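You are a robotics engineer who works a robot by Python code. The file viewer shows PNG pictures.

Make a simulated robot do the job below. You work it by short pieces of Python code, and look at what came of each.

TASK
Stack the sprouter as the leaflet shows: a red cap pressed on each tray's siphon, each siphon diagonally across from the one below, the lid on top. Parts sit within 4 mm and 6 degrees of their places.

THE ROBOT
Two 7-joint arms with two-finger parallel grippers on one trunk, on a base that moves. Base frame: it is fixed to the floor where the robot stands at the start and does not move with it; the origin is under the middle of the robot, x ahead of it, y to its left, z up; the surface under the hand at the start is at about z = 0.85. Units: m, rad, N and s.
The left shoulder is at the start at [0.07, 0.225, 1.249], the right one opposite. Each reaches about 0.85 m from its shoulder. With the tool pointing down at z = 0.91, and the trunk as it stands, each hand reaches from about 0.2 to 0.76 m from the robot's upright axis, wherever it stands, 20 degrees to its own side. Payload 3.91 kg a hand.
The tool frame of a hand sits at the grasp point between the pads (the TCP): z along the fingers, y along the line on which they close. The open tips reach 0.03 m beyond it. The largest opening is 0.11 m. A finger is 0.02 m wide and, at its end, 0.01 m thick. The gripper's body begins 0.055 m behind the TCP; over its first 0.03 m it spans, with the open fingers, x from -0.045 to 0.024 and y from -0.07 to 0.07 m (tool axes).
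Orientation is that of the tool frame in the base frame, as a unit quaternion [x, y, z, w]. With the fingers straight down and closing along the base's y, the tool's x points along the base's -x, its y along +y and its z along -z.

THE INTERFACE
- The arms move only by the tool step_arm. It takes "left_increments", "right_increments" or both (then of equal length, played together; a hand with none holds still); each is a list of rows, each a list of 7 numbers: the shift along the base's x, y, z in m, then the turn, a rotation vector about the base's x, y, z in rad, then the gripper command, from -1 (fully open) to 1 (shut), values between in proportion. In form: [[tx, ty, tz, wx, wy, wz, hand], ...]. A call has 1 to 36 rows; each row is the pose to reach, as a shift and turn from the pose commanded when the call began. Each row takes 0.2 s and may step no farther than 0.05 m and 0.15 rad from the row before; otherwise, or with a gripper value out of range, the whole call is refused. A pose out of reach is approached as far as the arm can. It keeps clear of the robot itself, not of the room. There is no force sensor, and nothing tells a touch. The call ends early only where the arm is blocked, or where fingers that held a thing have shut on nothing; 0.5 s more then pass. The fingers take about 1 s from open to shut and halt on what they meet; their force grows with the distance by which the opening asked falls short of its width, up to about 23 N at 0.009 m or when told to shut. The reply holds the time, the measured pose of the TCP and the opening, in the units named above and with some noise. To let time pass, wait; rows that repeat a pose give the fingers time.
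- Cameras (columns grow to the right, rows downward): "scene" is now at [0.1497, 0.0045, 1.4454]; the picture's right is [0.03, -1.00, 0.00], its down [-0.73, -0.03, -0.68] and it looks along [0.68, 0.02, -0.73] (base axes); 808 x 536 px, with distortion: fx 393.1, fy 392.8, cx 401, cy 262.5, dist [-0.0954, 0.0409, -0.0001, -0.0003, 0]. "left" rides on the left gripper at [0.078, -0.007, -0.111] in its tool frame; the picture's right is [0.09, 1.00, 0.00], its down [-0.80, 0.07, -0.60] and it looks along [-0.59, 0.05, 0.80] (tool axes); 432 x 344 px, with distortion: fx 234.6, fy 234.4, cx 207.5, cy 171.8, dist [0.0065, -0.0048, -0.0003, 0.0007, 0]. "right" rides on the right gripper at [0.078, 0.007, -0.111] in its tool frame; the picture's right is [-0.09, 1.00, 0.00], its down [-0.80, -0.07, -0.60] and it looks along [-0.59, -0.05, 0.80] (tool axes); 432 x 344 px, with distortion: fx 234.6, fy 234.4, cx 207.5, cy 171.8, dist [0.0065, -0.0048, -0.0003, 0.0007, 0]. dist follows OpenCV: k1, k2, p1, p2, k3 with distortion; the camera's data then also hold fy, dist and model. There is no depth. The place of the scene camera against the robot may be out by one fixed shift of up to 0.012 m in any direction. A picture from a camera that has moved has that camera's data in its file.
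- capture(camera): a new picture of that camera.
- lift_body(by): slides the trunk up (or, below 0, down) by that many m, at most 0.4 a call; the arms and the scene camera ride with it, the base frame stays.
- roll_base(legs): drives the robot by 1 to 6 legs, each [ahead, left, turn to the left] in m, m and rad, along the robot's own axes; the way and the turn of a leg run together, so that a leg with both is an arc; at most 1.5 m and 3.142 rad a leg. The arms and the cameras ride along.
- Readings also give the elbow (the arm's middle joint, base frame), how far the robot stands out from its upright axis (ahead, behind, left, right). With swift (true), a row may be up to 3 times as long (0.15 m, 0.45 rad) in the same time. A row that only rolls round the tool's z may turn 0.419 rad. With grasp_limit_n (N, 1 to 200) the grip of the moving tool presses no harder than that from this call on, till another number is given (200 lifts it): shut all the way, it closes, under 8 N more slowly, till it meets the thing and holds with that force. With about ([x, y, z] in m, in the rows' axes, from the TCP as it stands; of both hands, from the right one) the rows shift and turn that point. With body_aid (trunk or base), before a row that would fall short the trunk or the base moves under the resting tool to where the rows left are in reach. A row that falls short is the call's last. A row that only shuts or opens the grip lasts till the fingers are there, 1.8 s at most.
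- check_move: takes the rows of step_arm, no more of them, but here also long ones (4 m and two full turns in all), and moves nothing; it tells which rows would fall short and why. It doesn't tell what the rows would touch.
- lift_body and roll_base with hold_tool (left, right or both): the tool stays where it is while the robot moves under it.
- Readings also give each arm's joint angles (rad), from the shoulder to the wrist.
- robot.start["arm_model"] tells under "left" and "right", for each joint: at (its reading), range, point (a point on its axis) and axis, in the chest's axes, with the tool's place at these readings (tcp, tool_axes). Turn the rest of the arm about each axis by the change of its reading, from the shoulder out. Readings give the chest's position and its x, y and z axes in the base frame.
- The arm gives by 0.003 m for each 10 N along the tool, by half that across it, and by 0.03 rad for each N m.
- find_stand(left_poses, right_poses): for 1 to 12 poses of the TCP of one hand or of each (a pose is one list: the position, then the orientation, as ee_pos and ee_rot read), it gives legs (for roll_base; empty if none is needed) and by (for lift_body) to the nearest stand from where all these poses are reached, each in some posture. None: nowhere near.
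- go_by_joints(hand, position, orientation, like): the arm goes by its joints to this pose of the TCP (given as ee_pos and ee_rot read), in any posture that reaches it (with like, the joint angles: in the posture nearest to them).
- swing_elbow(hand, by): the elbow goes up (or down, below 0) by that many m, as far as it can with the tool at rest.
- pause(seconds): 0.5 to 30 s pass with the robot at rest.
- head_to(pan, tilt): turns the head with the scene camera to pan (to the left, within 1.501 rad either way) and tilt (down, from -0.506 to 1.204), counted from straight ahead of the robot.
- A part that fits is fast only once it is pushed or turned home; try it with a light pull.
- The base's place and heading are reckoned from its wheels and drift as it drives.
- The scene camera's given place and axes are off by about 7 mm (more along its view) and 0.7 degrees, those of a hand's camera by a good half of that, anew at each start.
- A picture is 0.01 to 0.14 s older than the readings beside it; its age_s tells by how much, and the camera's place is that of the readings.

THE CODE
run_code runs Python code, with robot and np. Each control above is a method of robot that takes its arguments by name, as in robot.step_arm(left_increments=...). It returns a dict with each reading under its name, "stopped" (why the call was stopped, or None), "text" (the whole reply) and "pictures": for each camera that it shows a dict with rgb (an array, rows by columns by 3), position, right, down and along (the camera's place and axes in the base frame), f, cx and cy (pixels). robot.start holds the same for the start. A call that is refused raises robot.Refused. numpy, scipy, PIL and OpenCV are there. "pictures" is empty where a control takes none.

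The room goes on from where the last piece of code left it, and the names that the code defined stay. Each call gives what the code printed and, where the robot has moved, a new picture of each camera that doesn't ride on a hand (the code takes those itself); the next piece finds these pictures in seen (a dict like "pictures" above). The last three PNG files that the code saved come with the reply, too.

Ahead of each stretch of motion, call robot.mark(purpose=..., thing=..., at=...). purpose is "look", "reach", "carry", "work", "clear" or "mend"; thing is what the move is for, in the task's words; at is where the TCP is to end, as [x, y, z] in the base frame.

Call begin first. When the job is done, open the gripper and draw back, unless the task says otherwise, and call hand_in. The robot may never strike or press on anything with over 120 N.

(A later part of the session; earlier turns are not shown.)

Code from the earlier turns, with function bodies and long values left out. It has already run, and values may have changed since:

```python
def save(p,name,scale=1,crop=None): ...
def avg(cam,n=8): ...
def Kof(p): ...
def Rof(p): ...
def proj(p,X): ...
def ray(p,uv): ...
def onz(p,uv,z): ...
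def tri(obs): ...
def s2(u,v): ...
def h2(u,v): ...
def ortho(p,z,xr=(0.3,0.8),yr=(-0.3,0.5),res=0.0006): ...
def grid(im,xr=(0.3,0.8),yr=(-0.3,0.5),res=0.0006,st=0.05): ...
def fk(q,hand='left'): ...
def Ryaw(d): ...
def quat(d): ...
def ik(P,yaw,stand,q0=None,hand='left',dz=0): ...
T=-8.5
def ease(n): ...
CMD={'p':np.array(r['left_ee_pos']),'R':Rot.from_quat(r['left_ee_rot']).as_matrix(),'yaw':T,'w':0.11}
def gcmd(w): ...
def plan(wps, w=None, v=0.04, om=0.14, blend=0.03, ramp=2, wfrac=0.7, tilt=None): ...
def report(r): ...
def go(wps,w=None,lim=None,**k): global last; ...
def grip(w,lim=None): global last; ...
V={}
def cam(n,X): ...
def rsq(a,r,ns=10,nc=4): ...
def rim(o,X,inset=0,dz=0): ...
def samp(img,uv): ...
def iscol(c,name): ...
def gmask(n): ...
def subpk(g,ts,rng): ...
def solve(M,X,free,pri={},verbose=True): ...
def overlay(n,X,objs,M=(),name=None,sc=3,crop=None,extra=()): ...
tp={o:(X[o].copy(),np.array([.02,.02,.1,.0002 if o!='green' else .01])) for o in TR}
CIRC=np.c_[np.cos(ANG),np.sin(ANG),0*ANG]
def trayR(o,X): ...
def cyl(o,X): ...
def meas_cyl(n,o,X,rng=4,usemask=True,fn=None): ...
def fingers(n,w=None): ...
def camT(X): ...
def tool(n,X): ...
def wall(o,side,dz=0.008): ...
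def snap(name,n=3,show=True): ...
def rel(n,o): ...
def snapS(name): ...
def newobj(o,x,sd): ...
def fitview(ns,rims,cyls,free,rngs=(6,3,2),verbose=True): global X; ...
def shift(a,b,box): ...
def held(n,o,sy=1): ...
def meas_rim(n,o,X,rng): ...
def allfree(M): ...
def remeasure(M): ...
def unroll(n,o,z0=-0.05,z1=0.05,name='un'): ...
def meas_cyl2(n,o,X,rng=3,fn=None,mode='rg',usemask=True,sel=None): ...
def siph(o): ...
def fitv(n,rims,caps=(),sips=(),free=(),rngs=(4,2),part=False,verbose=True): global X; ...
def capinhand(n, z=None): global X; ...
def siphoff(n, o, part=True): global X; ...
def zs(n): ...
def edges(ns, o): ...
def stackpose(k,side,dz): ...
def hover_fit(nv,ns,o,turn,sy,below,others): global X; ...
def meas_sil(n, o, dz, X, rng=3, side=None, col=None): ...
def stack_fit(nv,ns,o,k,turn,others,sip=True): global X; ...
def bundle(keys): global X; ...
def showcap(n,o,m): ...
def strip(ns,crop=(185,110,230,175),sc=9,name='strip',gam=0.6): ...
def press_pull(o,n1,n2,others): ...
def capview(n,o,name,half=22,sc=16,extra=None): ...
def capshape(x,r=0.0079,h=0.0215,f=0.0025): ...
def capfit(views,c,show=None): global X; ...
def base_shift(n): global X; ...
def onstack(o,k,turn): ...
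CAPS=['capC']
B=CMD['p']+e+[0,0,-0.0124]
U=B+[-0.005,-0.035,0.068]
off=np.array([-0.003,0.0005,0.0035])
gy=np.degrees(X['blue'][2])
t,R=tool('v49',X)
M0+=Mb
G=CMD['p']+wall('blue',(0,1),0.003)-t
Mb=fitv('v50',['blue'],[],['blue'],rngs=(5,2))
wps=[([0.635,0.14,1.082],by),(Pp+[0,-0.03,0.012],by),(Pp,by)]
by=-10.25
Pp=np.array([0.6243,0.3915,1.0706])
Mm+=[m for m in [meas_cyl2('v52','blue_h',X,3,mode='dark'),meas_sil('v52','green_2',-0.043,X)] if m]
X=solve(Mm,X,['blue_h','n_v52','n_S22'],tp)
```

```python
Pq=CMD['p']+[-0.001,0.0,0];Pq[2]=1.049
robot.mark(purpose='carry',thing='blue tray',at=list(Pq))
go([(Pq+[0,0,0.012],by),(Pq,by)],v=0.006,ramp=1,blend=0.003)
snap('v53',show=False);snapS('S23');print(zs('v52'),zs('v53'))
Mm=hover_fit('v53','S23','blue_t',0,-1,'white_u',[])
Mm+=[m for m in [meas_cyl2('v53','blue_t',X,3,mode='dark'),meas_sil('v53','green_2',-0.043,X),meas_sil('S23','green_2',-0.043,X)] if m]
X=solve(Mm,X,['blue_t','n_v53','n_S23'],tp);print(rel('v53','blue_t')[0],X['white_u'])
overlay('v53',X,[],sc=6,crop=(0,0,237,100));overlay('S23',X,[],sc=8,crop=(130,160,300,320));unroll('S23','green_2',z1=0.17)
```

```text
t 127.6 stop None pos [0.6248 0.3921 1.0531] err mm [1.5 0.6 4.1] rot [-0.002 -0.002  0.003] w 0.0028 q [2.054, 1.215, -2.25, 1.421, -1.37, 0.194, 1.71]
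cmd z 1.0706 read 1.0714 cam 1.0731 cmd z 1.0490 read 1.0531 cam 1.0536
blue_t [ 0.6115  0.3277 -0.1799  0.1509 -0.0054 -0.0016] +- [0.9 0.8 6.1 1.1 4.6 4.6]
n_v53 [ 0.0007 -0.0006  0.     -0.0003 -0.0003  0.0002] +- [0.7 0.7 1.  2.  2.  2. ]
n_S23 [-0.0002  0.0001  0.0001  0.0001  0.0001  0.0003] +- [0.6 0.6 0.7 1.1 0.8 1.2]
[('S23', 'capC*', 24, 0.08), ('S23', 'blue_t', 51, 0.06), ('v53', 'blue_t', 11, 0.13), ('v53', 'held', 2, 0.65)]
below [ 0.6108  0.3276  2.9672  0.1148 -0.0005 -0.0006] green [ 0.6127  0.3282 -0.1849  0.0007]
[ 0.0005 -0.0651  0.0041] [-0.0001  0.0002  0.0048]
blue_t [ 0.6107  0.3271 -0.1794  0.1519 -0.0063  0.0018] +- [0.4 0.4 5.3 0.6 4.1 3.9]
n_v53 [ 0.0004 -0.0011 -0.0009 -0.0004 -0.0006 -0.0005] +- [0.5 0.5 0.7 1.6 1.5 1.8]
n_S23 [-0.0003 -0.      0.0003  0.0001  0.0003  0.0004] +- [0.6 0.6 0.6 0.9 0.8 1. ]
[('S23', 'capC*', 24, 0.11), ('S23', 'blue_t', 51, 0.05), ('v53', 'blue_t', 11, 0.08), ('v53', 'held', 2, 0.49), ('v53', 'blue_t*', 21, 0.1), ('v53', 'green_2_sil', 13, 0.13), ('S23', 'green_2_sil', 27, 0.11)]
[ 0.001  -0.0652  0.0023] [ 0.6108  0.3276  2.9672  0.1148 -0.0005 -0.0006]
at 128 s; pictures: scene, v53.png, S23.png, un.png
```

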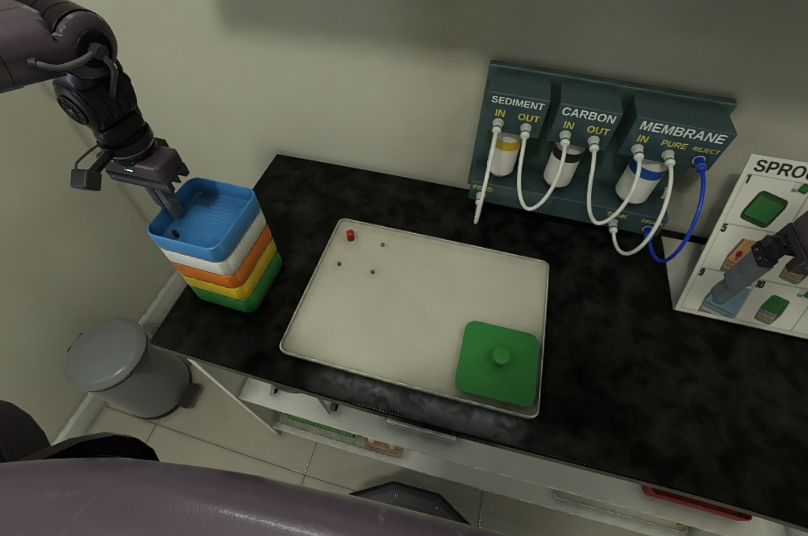

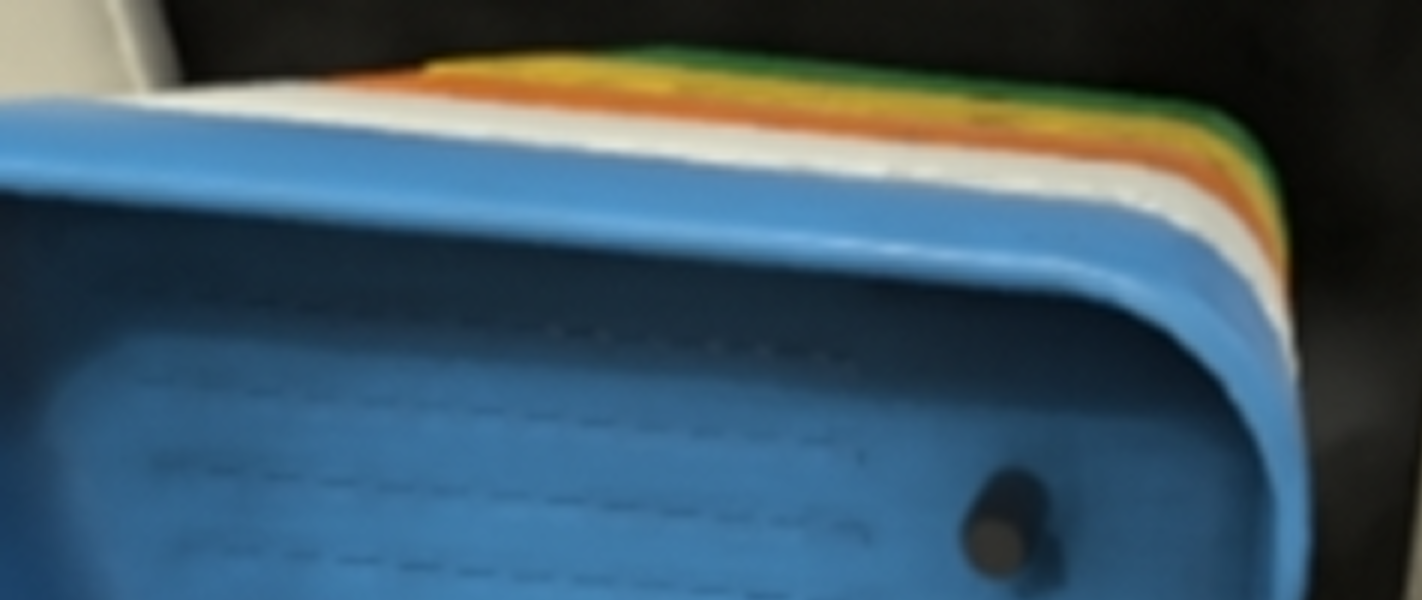

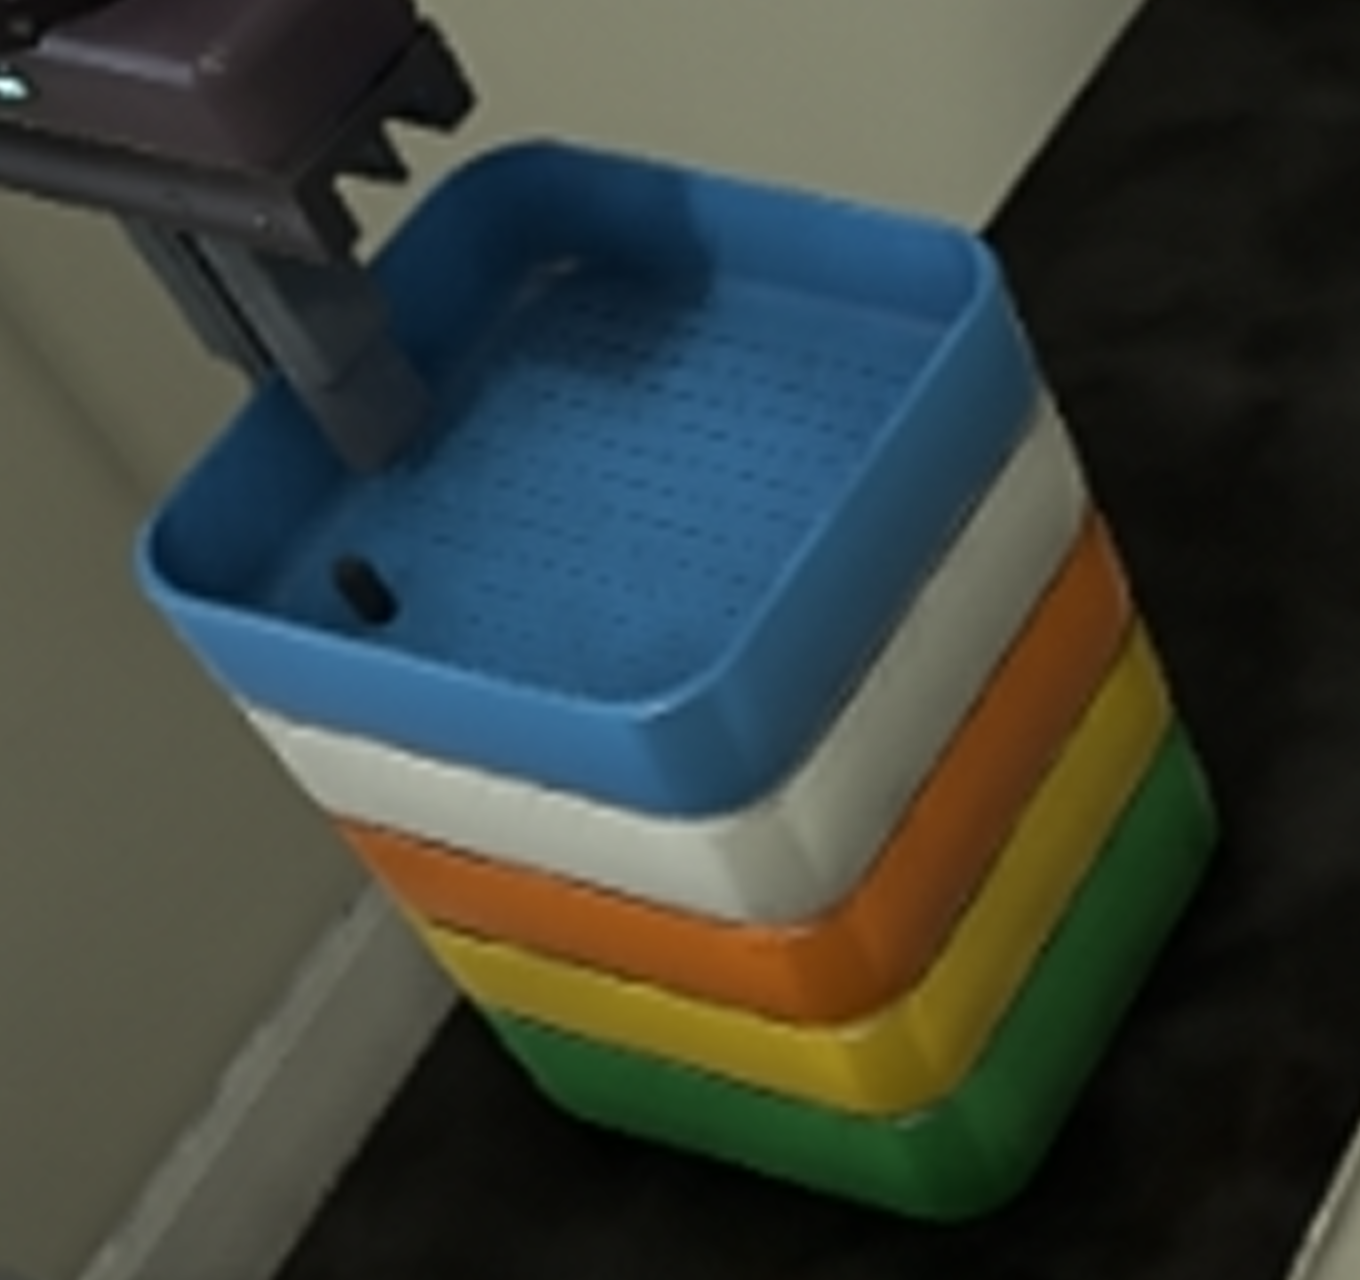

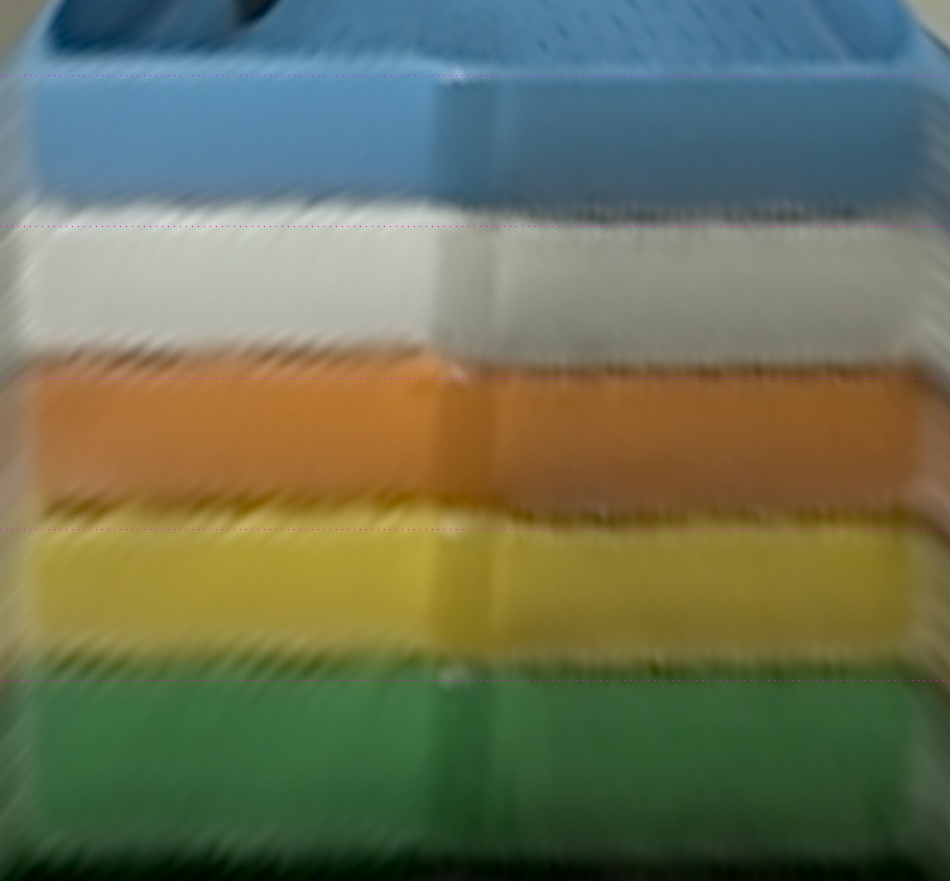

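```python
U=np.array([0.612,0.32,Pq[2]+0.06])
robot.mark(purpose='clear',thing='blue tray',at=list(U))
grip(0.03)
go([(Pq+[0,0,0.055],by),(U,by)],v=0.03,blend=0.016)
snap('v54',show=False);snapS('S24')
Mm=stack_fit('v54','S24','blue_s',4,0,[]);M0+=Mm+[m for m in [meas_cyl2('v54','capC',X),meas_sil('S24','green_2',-0.043,X),meas_sil('S21','green_2',-0.043,X)] if m]
off=np.array([-0.003,0.0,0.0035])
G=np.r_[X['capC'],X['capS'][1]+0.0365]-off
robot.mark(purpose='reach',thing='red cap',at=list(G))
go([([0.69,0.185,1.105],by),(G+[0,0.0,0.11],by),(G+[0,0,0.02],by)],w=0.033,v=0.04,blend=0.04)
snap('v55',show=False)
Mb=fitv('v55',[],CAPS,[],rngs=(6,3,2))
M0+=Mb;bundle(['cL','zr','blue_s','green_2','capS','sipS','n_v55'])
t,R=tool('v55',X);print(t-CMD['p'],R.T@(np.r_[X['capC'],X['capS'][1]]-t))
overlay('v54',X,['blue_s'],Mm);overlay('v55',X,[],Mb,extra=[np.r_[X[c],X['capS'][1]]+CIRC*0.0035 for c in('capA','capB','capD')])
```

```text
t 128.6 stop None pos [0.6229 0.3915 1.0504] err mm [-0.4  0.   1.4] rot [-0.002  0.     0.003] w 0.0297 q [2.051, 1.22, -2.251, 1.426, -1.367, 0.19, 1.712]
t 130.9 stop None pos [0.6117 0.3195 1.1114] err mm [-0.3 -0.5  2.4] rot [-0.002  0.     0.003] w 0.0297 q [2.244, 1.155, -2.285, 1.63, -1.468, 0.25, 1.934]
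blue_s [ 0.6109  0.3266 -0.184   0.1523 -0.0025  0.0007] +- [0.6 0.6 3.3 0.7 3.  2.8]
n_v54 [ 0.0007 -0.0009 -0.0009 -0.0006 -0.0001 -0.0002] +- [0.7 0.6 0.7 1.9 1.8 1.9]
n_S24 [-0.0004 -0.      0.0003  0.0005  0.0002  0.0002] +- [0.6 0.6 0.6 1.  0.8 1.1]
[('S24', 'capC*', 24, 0.1), ('v54', 'blue_s', 36, 0.11), ('S24', 'blue_s', 47, 0.07), ('v54', 'blue_s*', 24, 0.09), ('S24', 'blue_s*', 22, 0.17)]
t 134.4 stop None pos [0.734  0.126  0.9116] err mm [-0.1 -0.5  0.4] rot [-0.002  0.     0.003] w 0.0323 q [1.522, 0.37, -2.161, 0.862, -1.052, 0.342, 2.14]
n_v55 [-0.0005 -0.0006 -0.0006 -0.0002  0.0004 -0.0002] +- [0.5 0.4 0.8 1.9 1.9 2. ]
[('v55', 'capC*', 24, 0.14)]
cL [ 0.0012 -0.0005 -0.0073  0.0064 -0.0045  0.0017]
zr [0.8989]
blue_s [ 0.6106  0.3266 -0.1835  0.1525 -0.0027  0.0009]
green_2 [ 0.6114  0.3282 -0.1818  0.0008]
capS [0.0074 0.8581 0.0199]
sipS [ 0.038   0.0036 -0.0334 -0.0208]
n_v55 [-0.0003 -0.0005 -0.0006 -0.0002  0.0003 -0.0002]
[-0.0011  0.0003  0.0009] [ 0.0016 -0.0004  0.054 ]
at 134 s; pictures: scene, un.png, v54.png, v55.png
```

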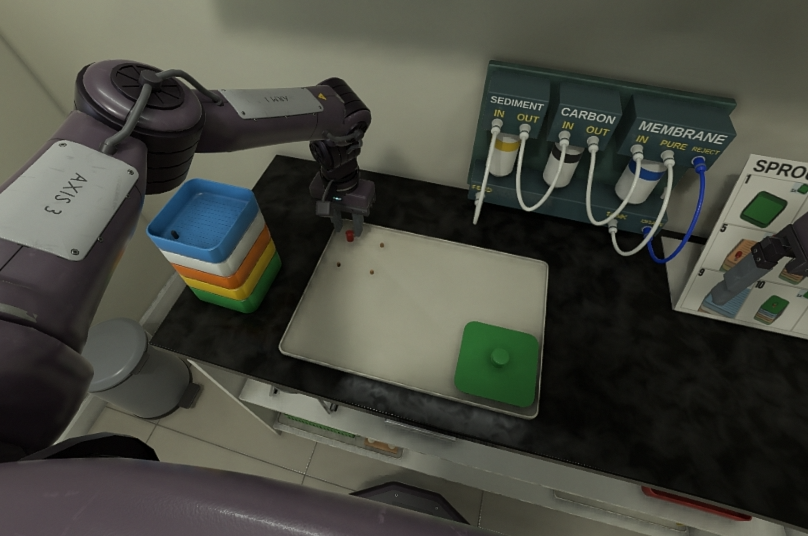

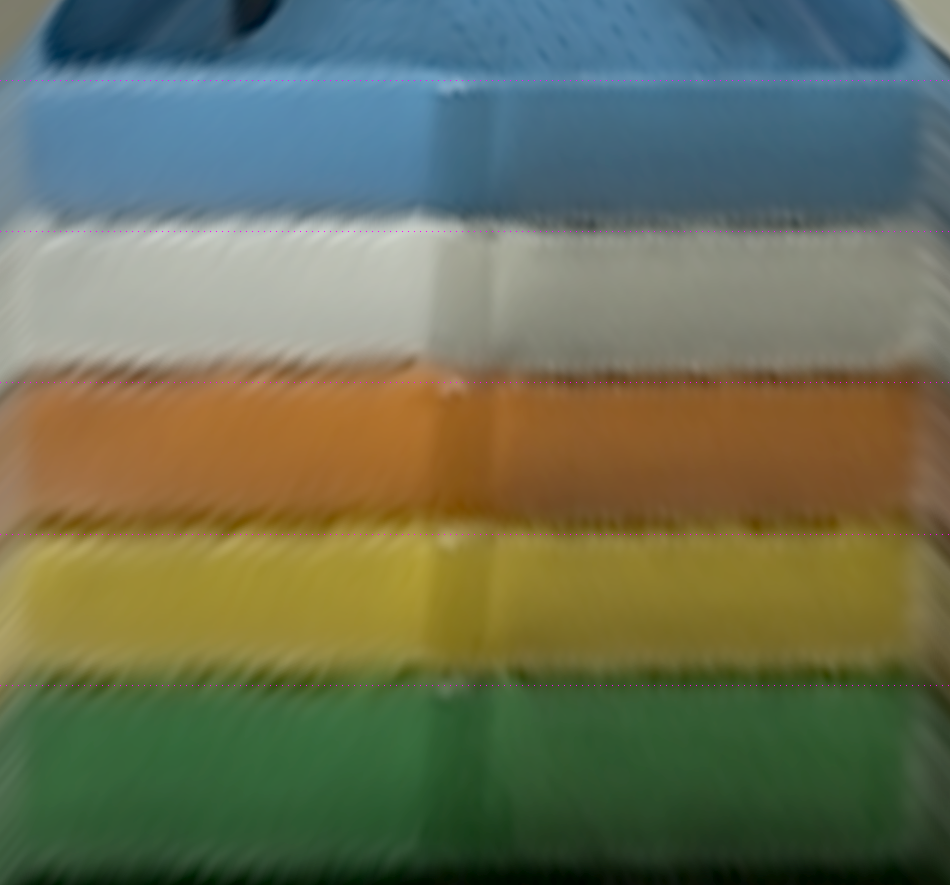

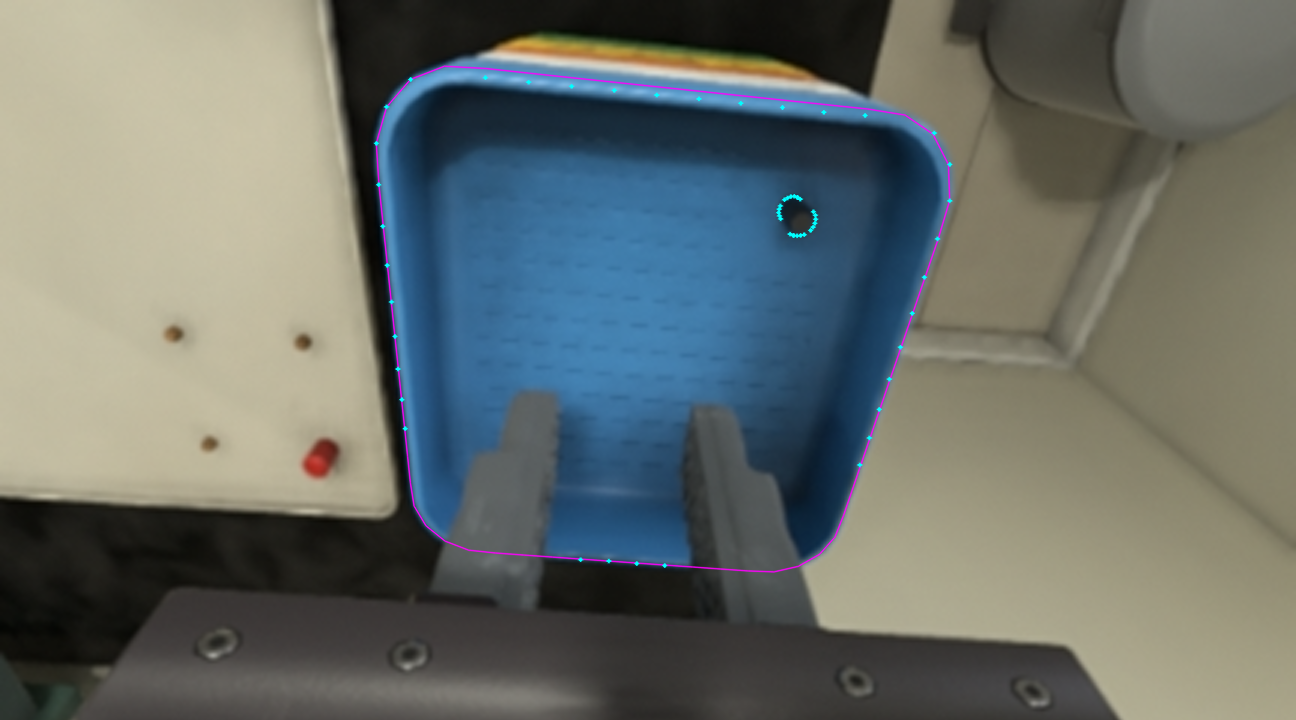

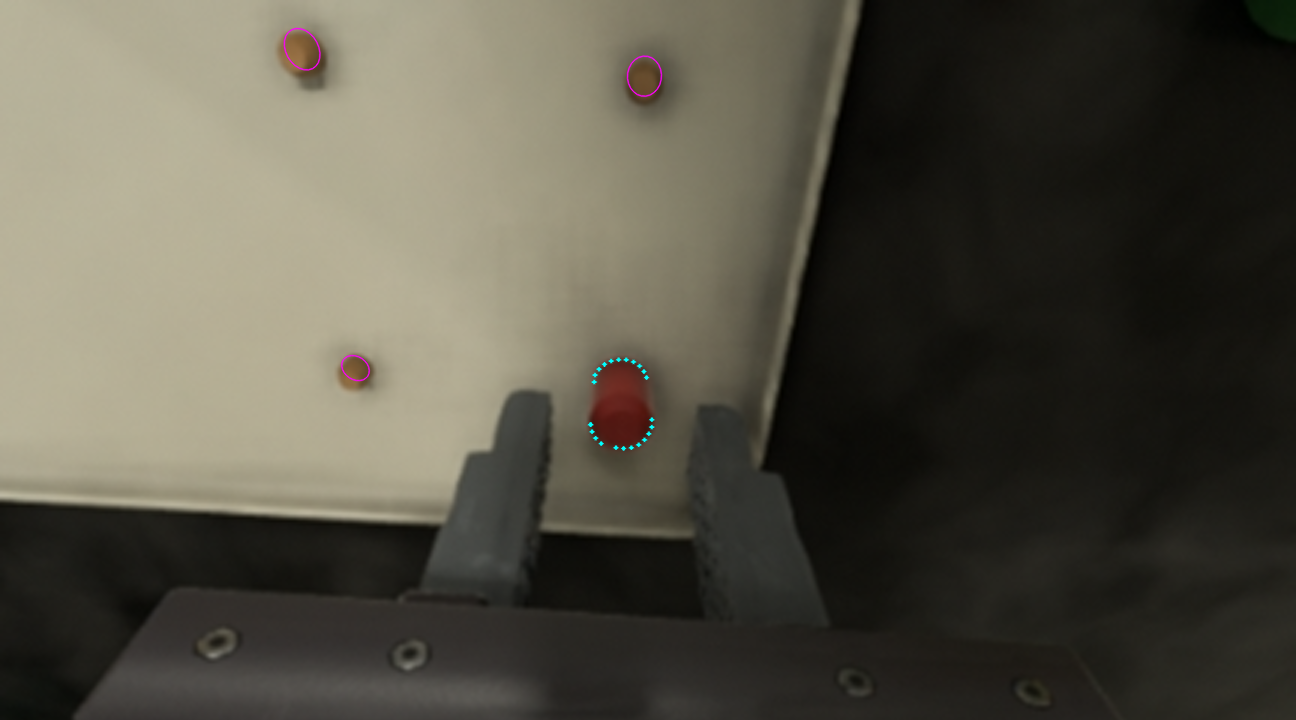

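```python
def meas_peg(n,o):
    p=cam(n,X);u=proj(p,X[o])[0];r=11
    if u.min()<r+1 or u[0]>432-r-2 or u[1]>190 or gmask(n)[int(u[1]),int(u[0])]: return None
    i,j=int(u[1]),int(u[0]);c=p['rgb'][i-r:i+r+1,j-r:j+r+1].astype(float);s=(c[...,0]-c[...,2])/(c[...,0]+c[...,2]);s-=np.median(s)
    if s.max()<0.1: return None
    w=np.clip((s/s.max()-0.3)/0.3,0,1);gy_,gx_=np.mgrid[i-r:i+r+1,j-r:j+r+1];U=np.array([[(gx_*w).sum(),(gy_*w).sum()]])/w.sum()
    return {'n':n,'o':o+'.','U':U,'f':lambda X,p:(proj(p,X[o])-U).ravel()*1.5}
for c in 'ABD': newobj('peg'+c,np.r_[X['cap'+c],X['capS'][1]+0.003],[.003]*3)
Mp=[m for m in [meas_peg(n,'peg'+c) for n in['v44','v48','v49','v50','v54','v55'] for c in 'ABD']+[meas_peg(n,'peg'+c) for n in['v41','v42','v43'] for c in 'AB']+[meas_peg(n,'pegA') for n in['v16','v20','v26','v27','v28']] if m]
M0+=Mp;bundle(['pegA','pegB','pegD','n_v55','blue_s'])
t,R=tool('v55',X);print(t-CMD['p'],R.T@(np.r_[X['capC'],X['capS'][1]]-t))
G=CMD['p']+np.r_[X['capC'],X['capS'][1]]-(t+R@[0,0,0.0365]);print(G-CMD['p'])
go([(G+[0,0,0.011],by),(G,by)],v=0.012,ramp=1)
grip(0,lim=200)
snap('v56')
Mp=[m for m in [meas_peg('v56','peg'+c) for c in 'ABD'] if m];X=solve(Mp,X,['n_v56'],tp)
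IH=capinhand('v56')
offS=tool('v54',X)[0]-V['v54']['cmd']['p']
H=siph('blue_s')+[0,0,0.0365+0.017]-offS;print(H,offS)
zt=H[2]+0.025
wps=[(G+[0,0,0.10],by),([0.69,0.195,zt],by),([H[0],H[1],zt],by),(H,by)]
print(robot.check_move(left_increments=plan(wps+[(H+[0,0,0.035],by),([0.611,0.328,1.135],by)],v=0.04,ramp=3,blend=0.03)[0])['text'])
```

```text
pegA [0.6631 0.1378 0.8595]
pegB [0.6519 0.0691 0.8598]
pegD [0.7205 0.0579 0.8599]
n_v55 [-0.0008 -0.0006  0.0004 -0.0005  0.0004  0.0003]
blue_s [ 0.6107  0.3267 -0.1837  0.1524 -0.0027  0.0008]
[-0.0016  0.0002  0.0019] [ 0.0011 -0.0003  0.0549]
[-0.0011 -0.0001 -0.0184]
t 135.3 stop None pos [0.7332 0.1264 0.8928] err mm [ 0.2  0.  -0. ] rot [-0.002  0.002  0.003] w 0.0323 q [1.48, 0.349, -2.164, 0.819, -1.028, 0.342, 2.131]
t 136.3 stop None pos [0.7337 0.1249 0.893 ] err mm [ 0.7 -1.5  0.2] rot [0.    0.002 0.001] w 0.0151 q [1.48, 0.344, -2.166, 0.81, -1.03, 0.347, 2.129]
n_v56 [-0.001  -0.0002  0.0004 -0.0002  0.0007 -0.0002] +- [0.3 0.3 0.4 1.9 1.9 1.5]
[('v56', 'pegA.', 1, 0.05), ('v56', 'pegB.', 1, 0.07), ('v56', 'pegD.', 1, 0.03)]
cap in hand [ 0.0006 -0.0002  0.0373] res [-0.2 -0.2 -0.1 -0.4  0.  -0.1 -0.7 -0.7 -0.3 -0.2 -0.1 -0.   0.2 -0.3 -0.1 -0.2 -0.4 -0.2 -0.2 -0.3 -0.3 -0.3  0.3]
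[0.5804 0.3705 1.0807] [-0.0001  0.0004  0.0034]
left hand would fall short: row 14 (row 14: joint 3, 5 at its end (1 is at the shoulder); short by 0.003 m and 0.0 rad; another posture of the arm reaches the last pose; with body_aid the robot looks for a place from which the rows are in reach)
at 136 s; pictures: scene, v56.png
```

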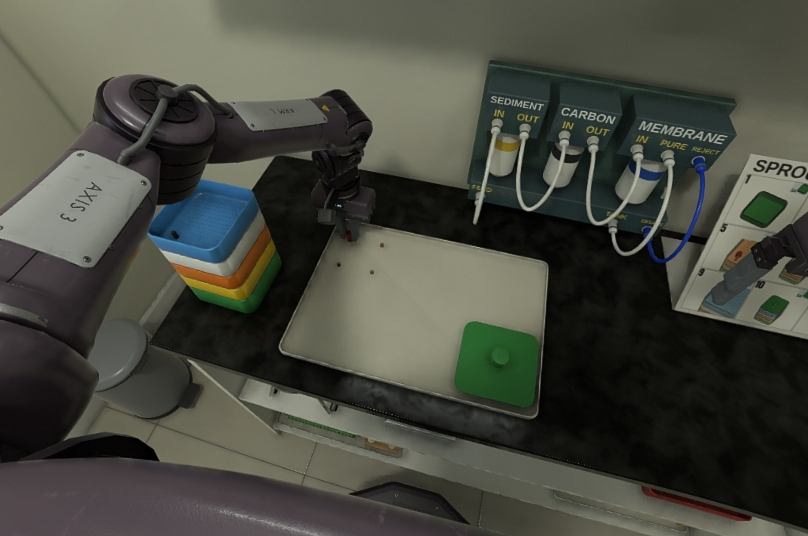

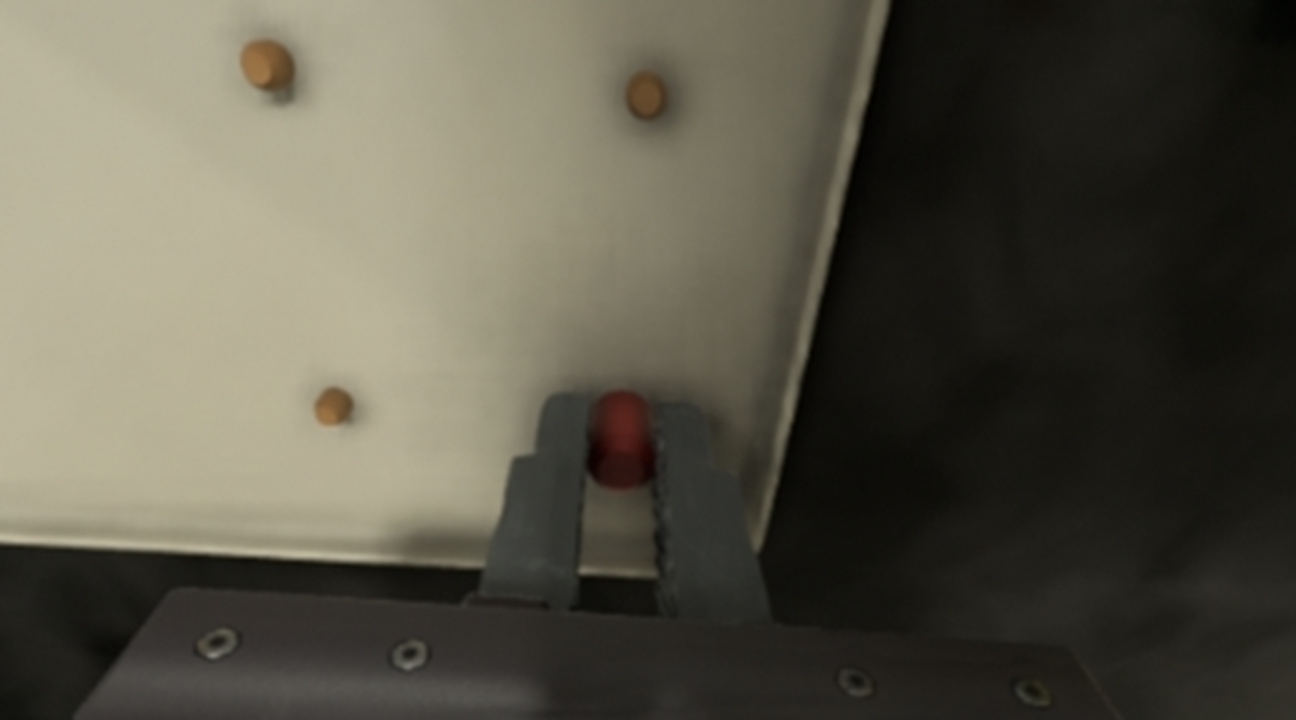

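```python
print(ik([0.487,-0.172,0.895],T-90,(0.0845,-0.0337,T),dz=0.12)[:2],ik([0.58,0.37,1.12],T,(0.0845,-0.0337,T),dz=0.12)[:2])
robot.mark(purpose='carry',thing='red cap',at=list(H-[0,0,0.029]))
last=robot.lift_body(by=0.05);CMD['p']=CMD['p']+[0,0,0.05];report(last)
if np.abs(np.array(last['left_ee_pos'])-CMD['p']).max()<0.004:
    go([(G+[0,0,0.11],by),([0.69,0.195,zt+0.002],by),([H[0],H[1],zt+0.002],by),(H,by)],v=0.03,blend=0.03,ramp=3)
    snap('v57')
    CAPS=[]
    M16=fitv('v57',['blue_s'],[],['blue_s'],part=True,rngs=(6,3,2))
    M0+=M16+Mp+[m for m in [meas_peg('v57','peg'+c) for c in 'ABD']+[meas_sil('v57','green_2',-0.043,X)] if m];bundle(['blue_s','n_v57'])
    capinhand('v57',IH[2])
    e,m=siphoff('v57','blue_s')
    showcap('v57','blue_s',m);strip(['v43','v44','v56','v57'])
```

```text
(array([ 1.3837, -0.1581, -2.097 ,  1.2048, -1.0435,  0.0003,  1.4115]), np.float64(7.671078268822984e-06)) (array([ 2.3577,  1.3017, -2.4726,  1.6625, -1.4244,  0.1784,  1.8548]), np.float64(4.056839373838846e-06))
t 137.5 stop None pos [0.7336 0.1277 0.944 ] err mm [0.6 1.3 1.2] rot [0.    0.004 0.003] w 0.0151 q [1.491, 0.346, -2.189, 0.824, -1.016, 0.36, 2.147]
t 141.4 stop None pos [0.5787 0.3708 1.0825] err mm [-1.7  0.3  1.8] rot [-0.002  0.    -0.001] w 0.0151 q [2.072, 1.356, -2.246, 1.648, -1.377, 0.087, 1.805]
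n_v57 [ 0.0001 -0.0007  0.0012 -0.0008 -0.0006 -0.0009] +- [0.3 0.4 0.4 1.8 1.8 1.8]
[('v57', 'blue_s', 24, 0.11), ('v57', 'blue_s*', 12, 0.04)]
blue_s [ 0.6109  0.3269 -0.1826  0.152  -0.0017  0.0002]
n_v57 [ 0.0003 -0.0007  0.0007  0.0005 -0.0007 -0.0011]
cap in hand [ 0.0009 -0.0001  0.0373] res [-0.2  0.   1.3  0.  -0.3 -0.6 -1.  -1.  -0.7 -0.3  0.   0.3  0.2  0.4  0.  -0.3 -0.4 -0.5 -0.3 -0.3 -0.2 -0.2  0.   0.9]
siphon resid [ 0.0001 -0.0001  0.    ] siphon top - cap bottom [ 0.0015 -0.0009 -0.0159] tilt [0.0014 0.0007 0.0023]
at 141 s; pictures: scene, v57.png, v57z.png, strip.png
```

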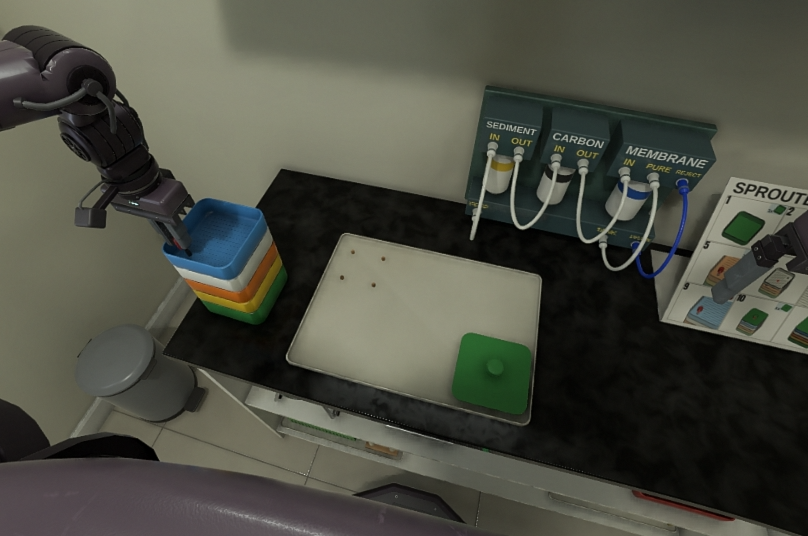

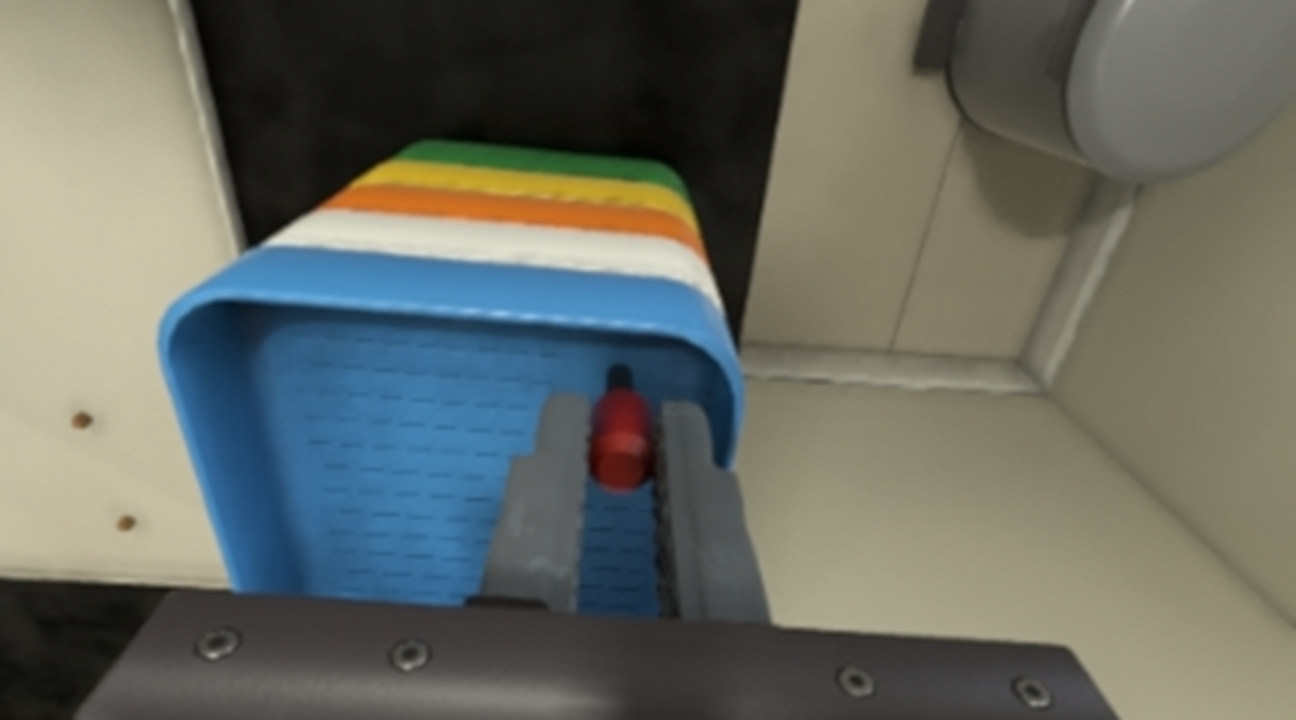

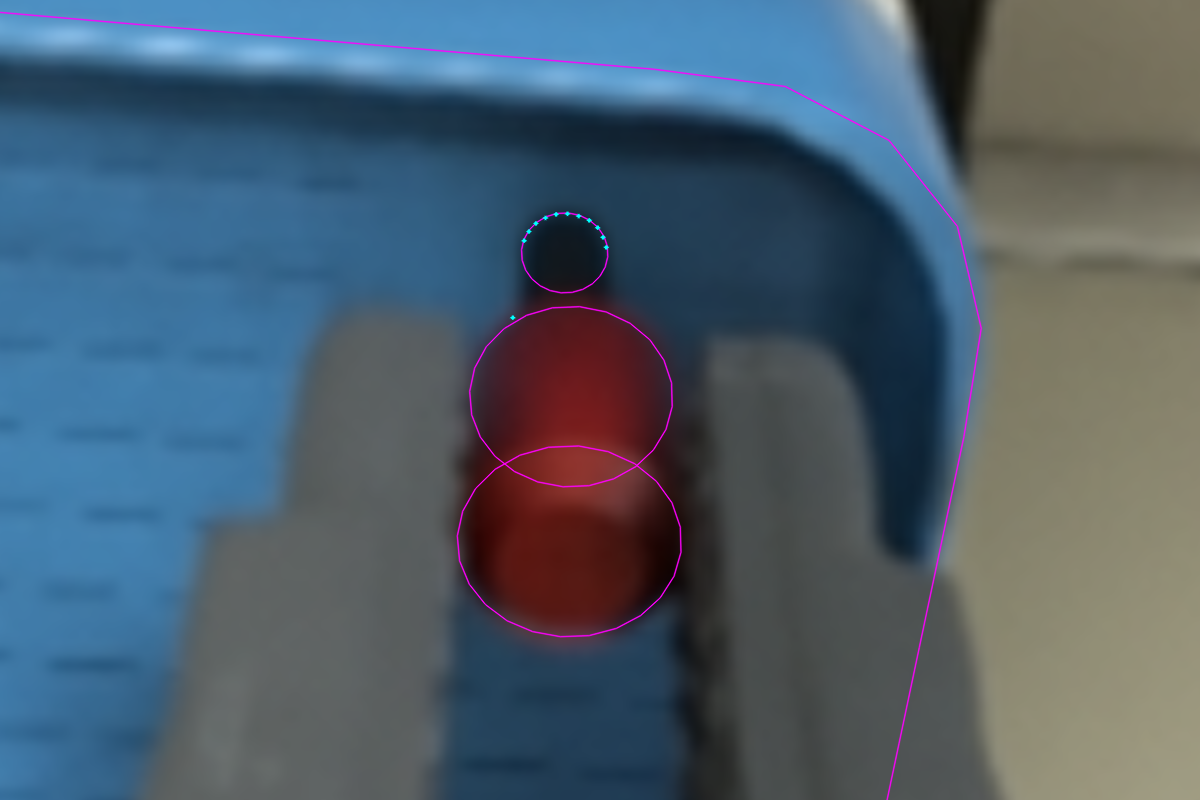

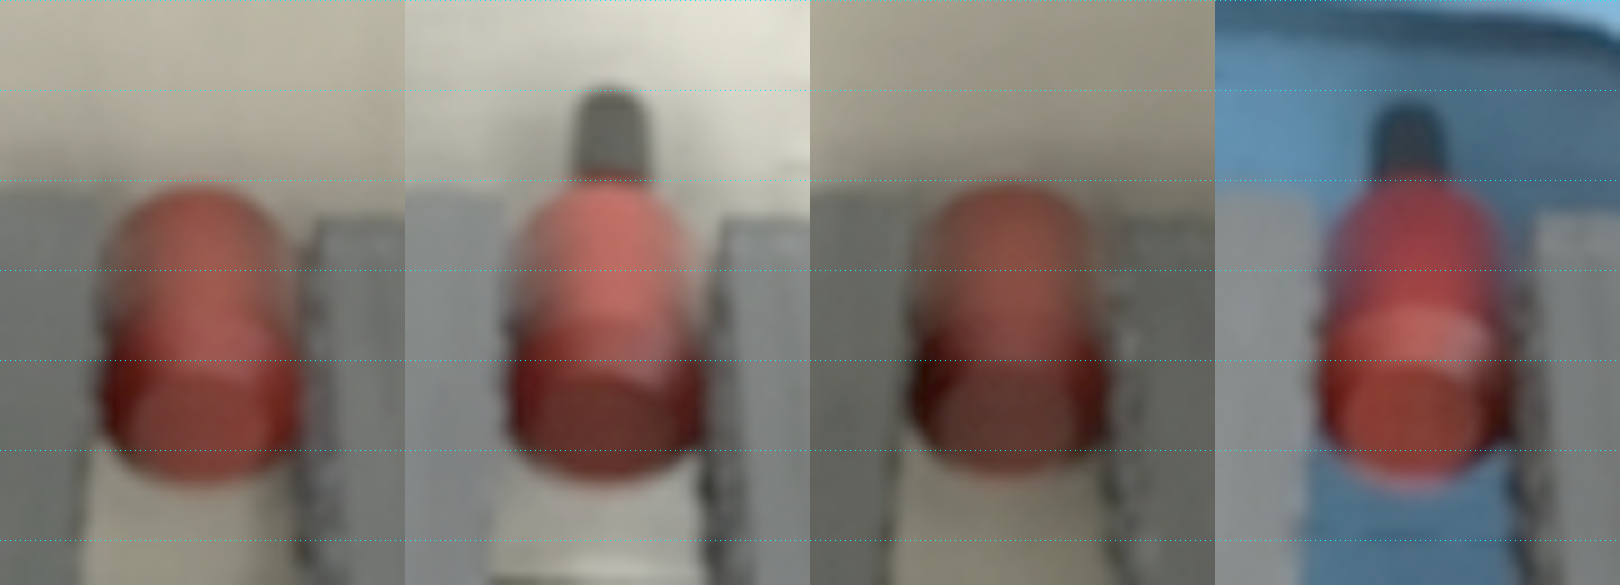

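```python
B=CMD['p']+e+[-0.0004,0,-0.0124]
robot.mark(purpose='work',thing='red cap onto the blue tray\'s siphon',at=list(B))
go([(B+[0,0,0.019],by),(B+[0,0,0.003],by)],v=0.006,ramp=1,blend=0.004)
snap('v58',show=False)
Mn=fitv('v58',['blue_s'])+[m for m in [meas_peg('v58','peg'+c) for c in 'ABD']+[meas_sil('v58','green_2',-0.043,X)] if m];X=solve(Mn,X,['n_v58'],tp)
t,R=tool('v58',X);d=t+R@IH-siph('blue_s');print(d,zs('v57'),zs('v58'));c=capinhand('v58',IH[2])
if d[2]<-0.007 and np.abs(c-IH).max()<0.001 and np.abs(d[:2]).max()<0.0016:
    press_pull('blue_s','v59','v60',[])
    strip(['v57','v58','v59']+(['v60'] if 'v60' in V else []))
    for n in['v59','v60']:
        if n in V: print(n,[m['U'] for m in [meas_peg(n,'peg'+c) for c in 'ABD'] if m])
else: overlay('v58',X,['blue_s'],Mn)
```

```text
t 142.8 stop None pos [0.5811 0.3709 1.0564] err mm [-0.4  1.3  1. ] rot [-0.002  0.    -0.001] w 0.0151 q [2.004, 1.337, -2.257, 1.628, -1.299, 0.08, 1.808]
n_v58 [ 0.0002 -0.0007  0.0006 -0.0006 -0.0004 -0.0004] +- [0.4 0.6 0.7 1.9 1.9 1.9]
[('v58', 'blue_s', 16, 0.07)]
n_v58 [ 0.0002 -0.001   0.0002 -0.0001 -0.0022 -0.0004] +- [0.3 0.4 0.5 1.1 1.1 1.2]
[('v58', 'blue_s', 16, 0.06), ('v58', 'pegA.', 1, 11.32), ('v58', 'pegB.', 1, 0.12), ('v58', 'pegD.', 1, 0.04), ('v58', 'green_2_sil', 13, 0.11)]
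[-0.0004  0.0001 -0.0086] cmd z 1.0807 read 1.0825 cam 1.0826 cmd z 1.0554 read 1.0564 cam 1.0585
cap in hand [ 0.0009 -0.0001  0.0373] res [ 0.2 -0.1 -0.2 -0.4 -0.8 -0.7 -0.5 -0.   0.1  0.3  0.2  0.2 -0.  -0.2 -0.3 -0.4 -0.4 -0.2 -0.1 -0.2  1. ]
t 144.1 stop None pos [0.5813 0.3702 1.0526] err mm [-0.2  0.6  6.7] rot [ 0.002 -0.002  0.001] w 0.0154 q [1.984, 1.328, -2.257, 1.618, -1.281, 0.08, 1.808]
pressed [-0.     -0.0008 -0.0132] cmd z 1.0459 read 1.0526 cam 1.0546
t 145.8 stop None pos [0.5828 0.3704 1.0581] err mm [1.3 0.8 1.2] rot [0.    0.002 0.001] w 0.0151 q [1.997, 1.337, -2.244, 1.632, -1.306, 0.079, 1.812]
pulled, vs tray [-0.0017  0.0001 -0.0097] cmd z 1.0569 read 1.0581 cam 1.0586
v59 blue_s [ 0.2  0.1 -0.  -0.  -0.1 -0.1 -0.2 -0.3 -0.   0.  -0.1  0.1  0.1 -0.  -0. ]
v60 blue_s [-0.  -0.1 -0.1 -0.1 -0.2 -0.2 -0.3 -0.3 -0.2  0.  -0.1 -0.1 -0.2 -0.3 -0.4]
v59 [array([[ 70.1088, 145.3607]]), array([[ 14.5509, 147.1546]]), array([[ 31.5608, 182.6386]])]
v60 [array([[ 71.6303, 146.6465]]), array([[ 17.5861, 146.1887]]), array([[ 34.0911, 181.469 ]])]
at 146 s; pictures: scene, v59.png, v60.png, strip.png
```

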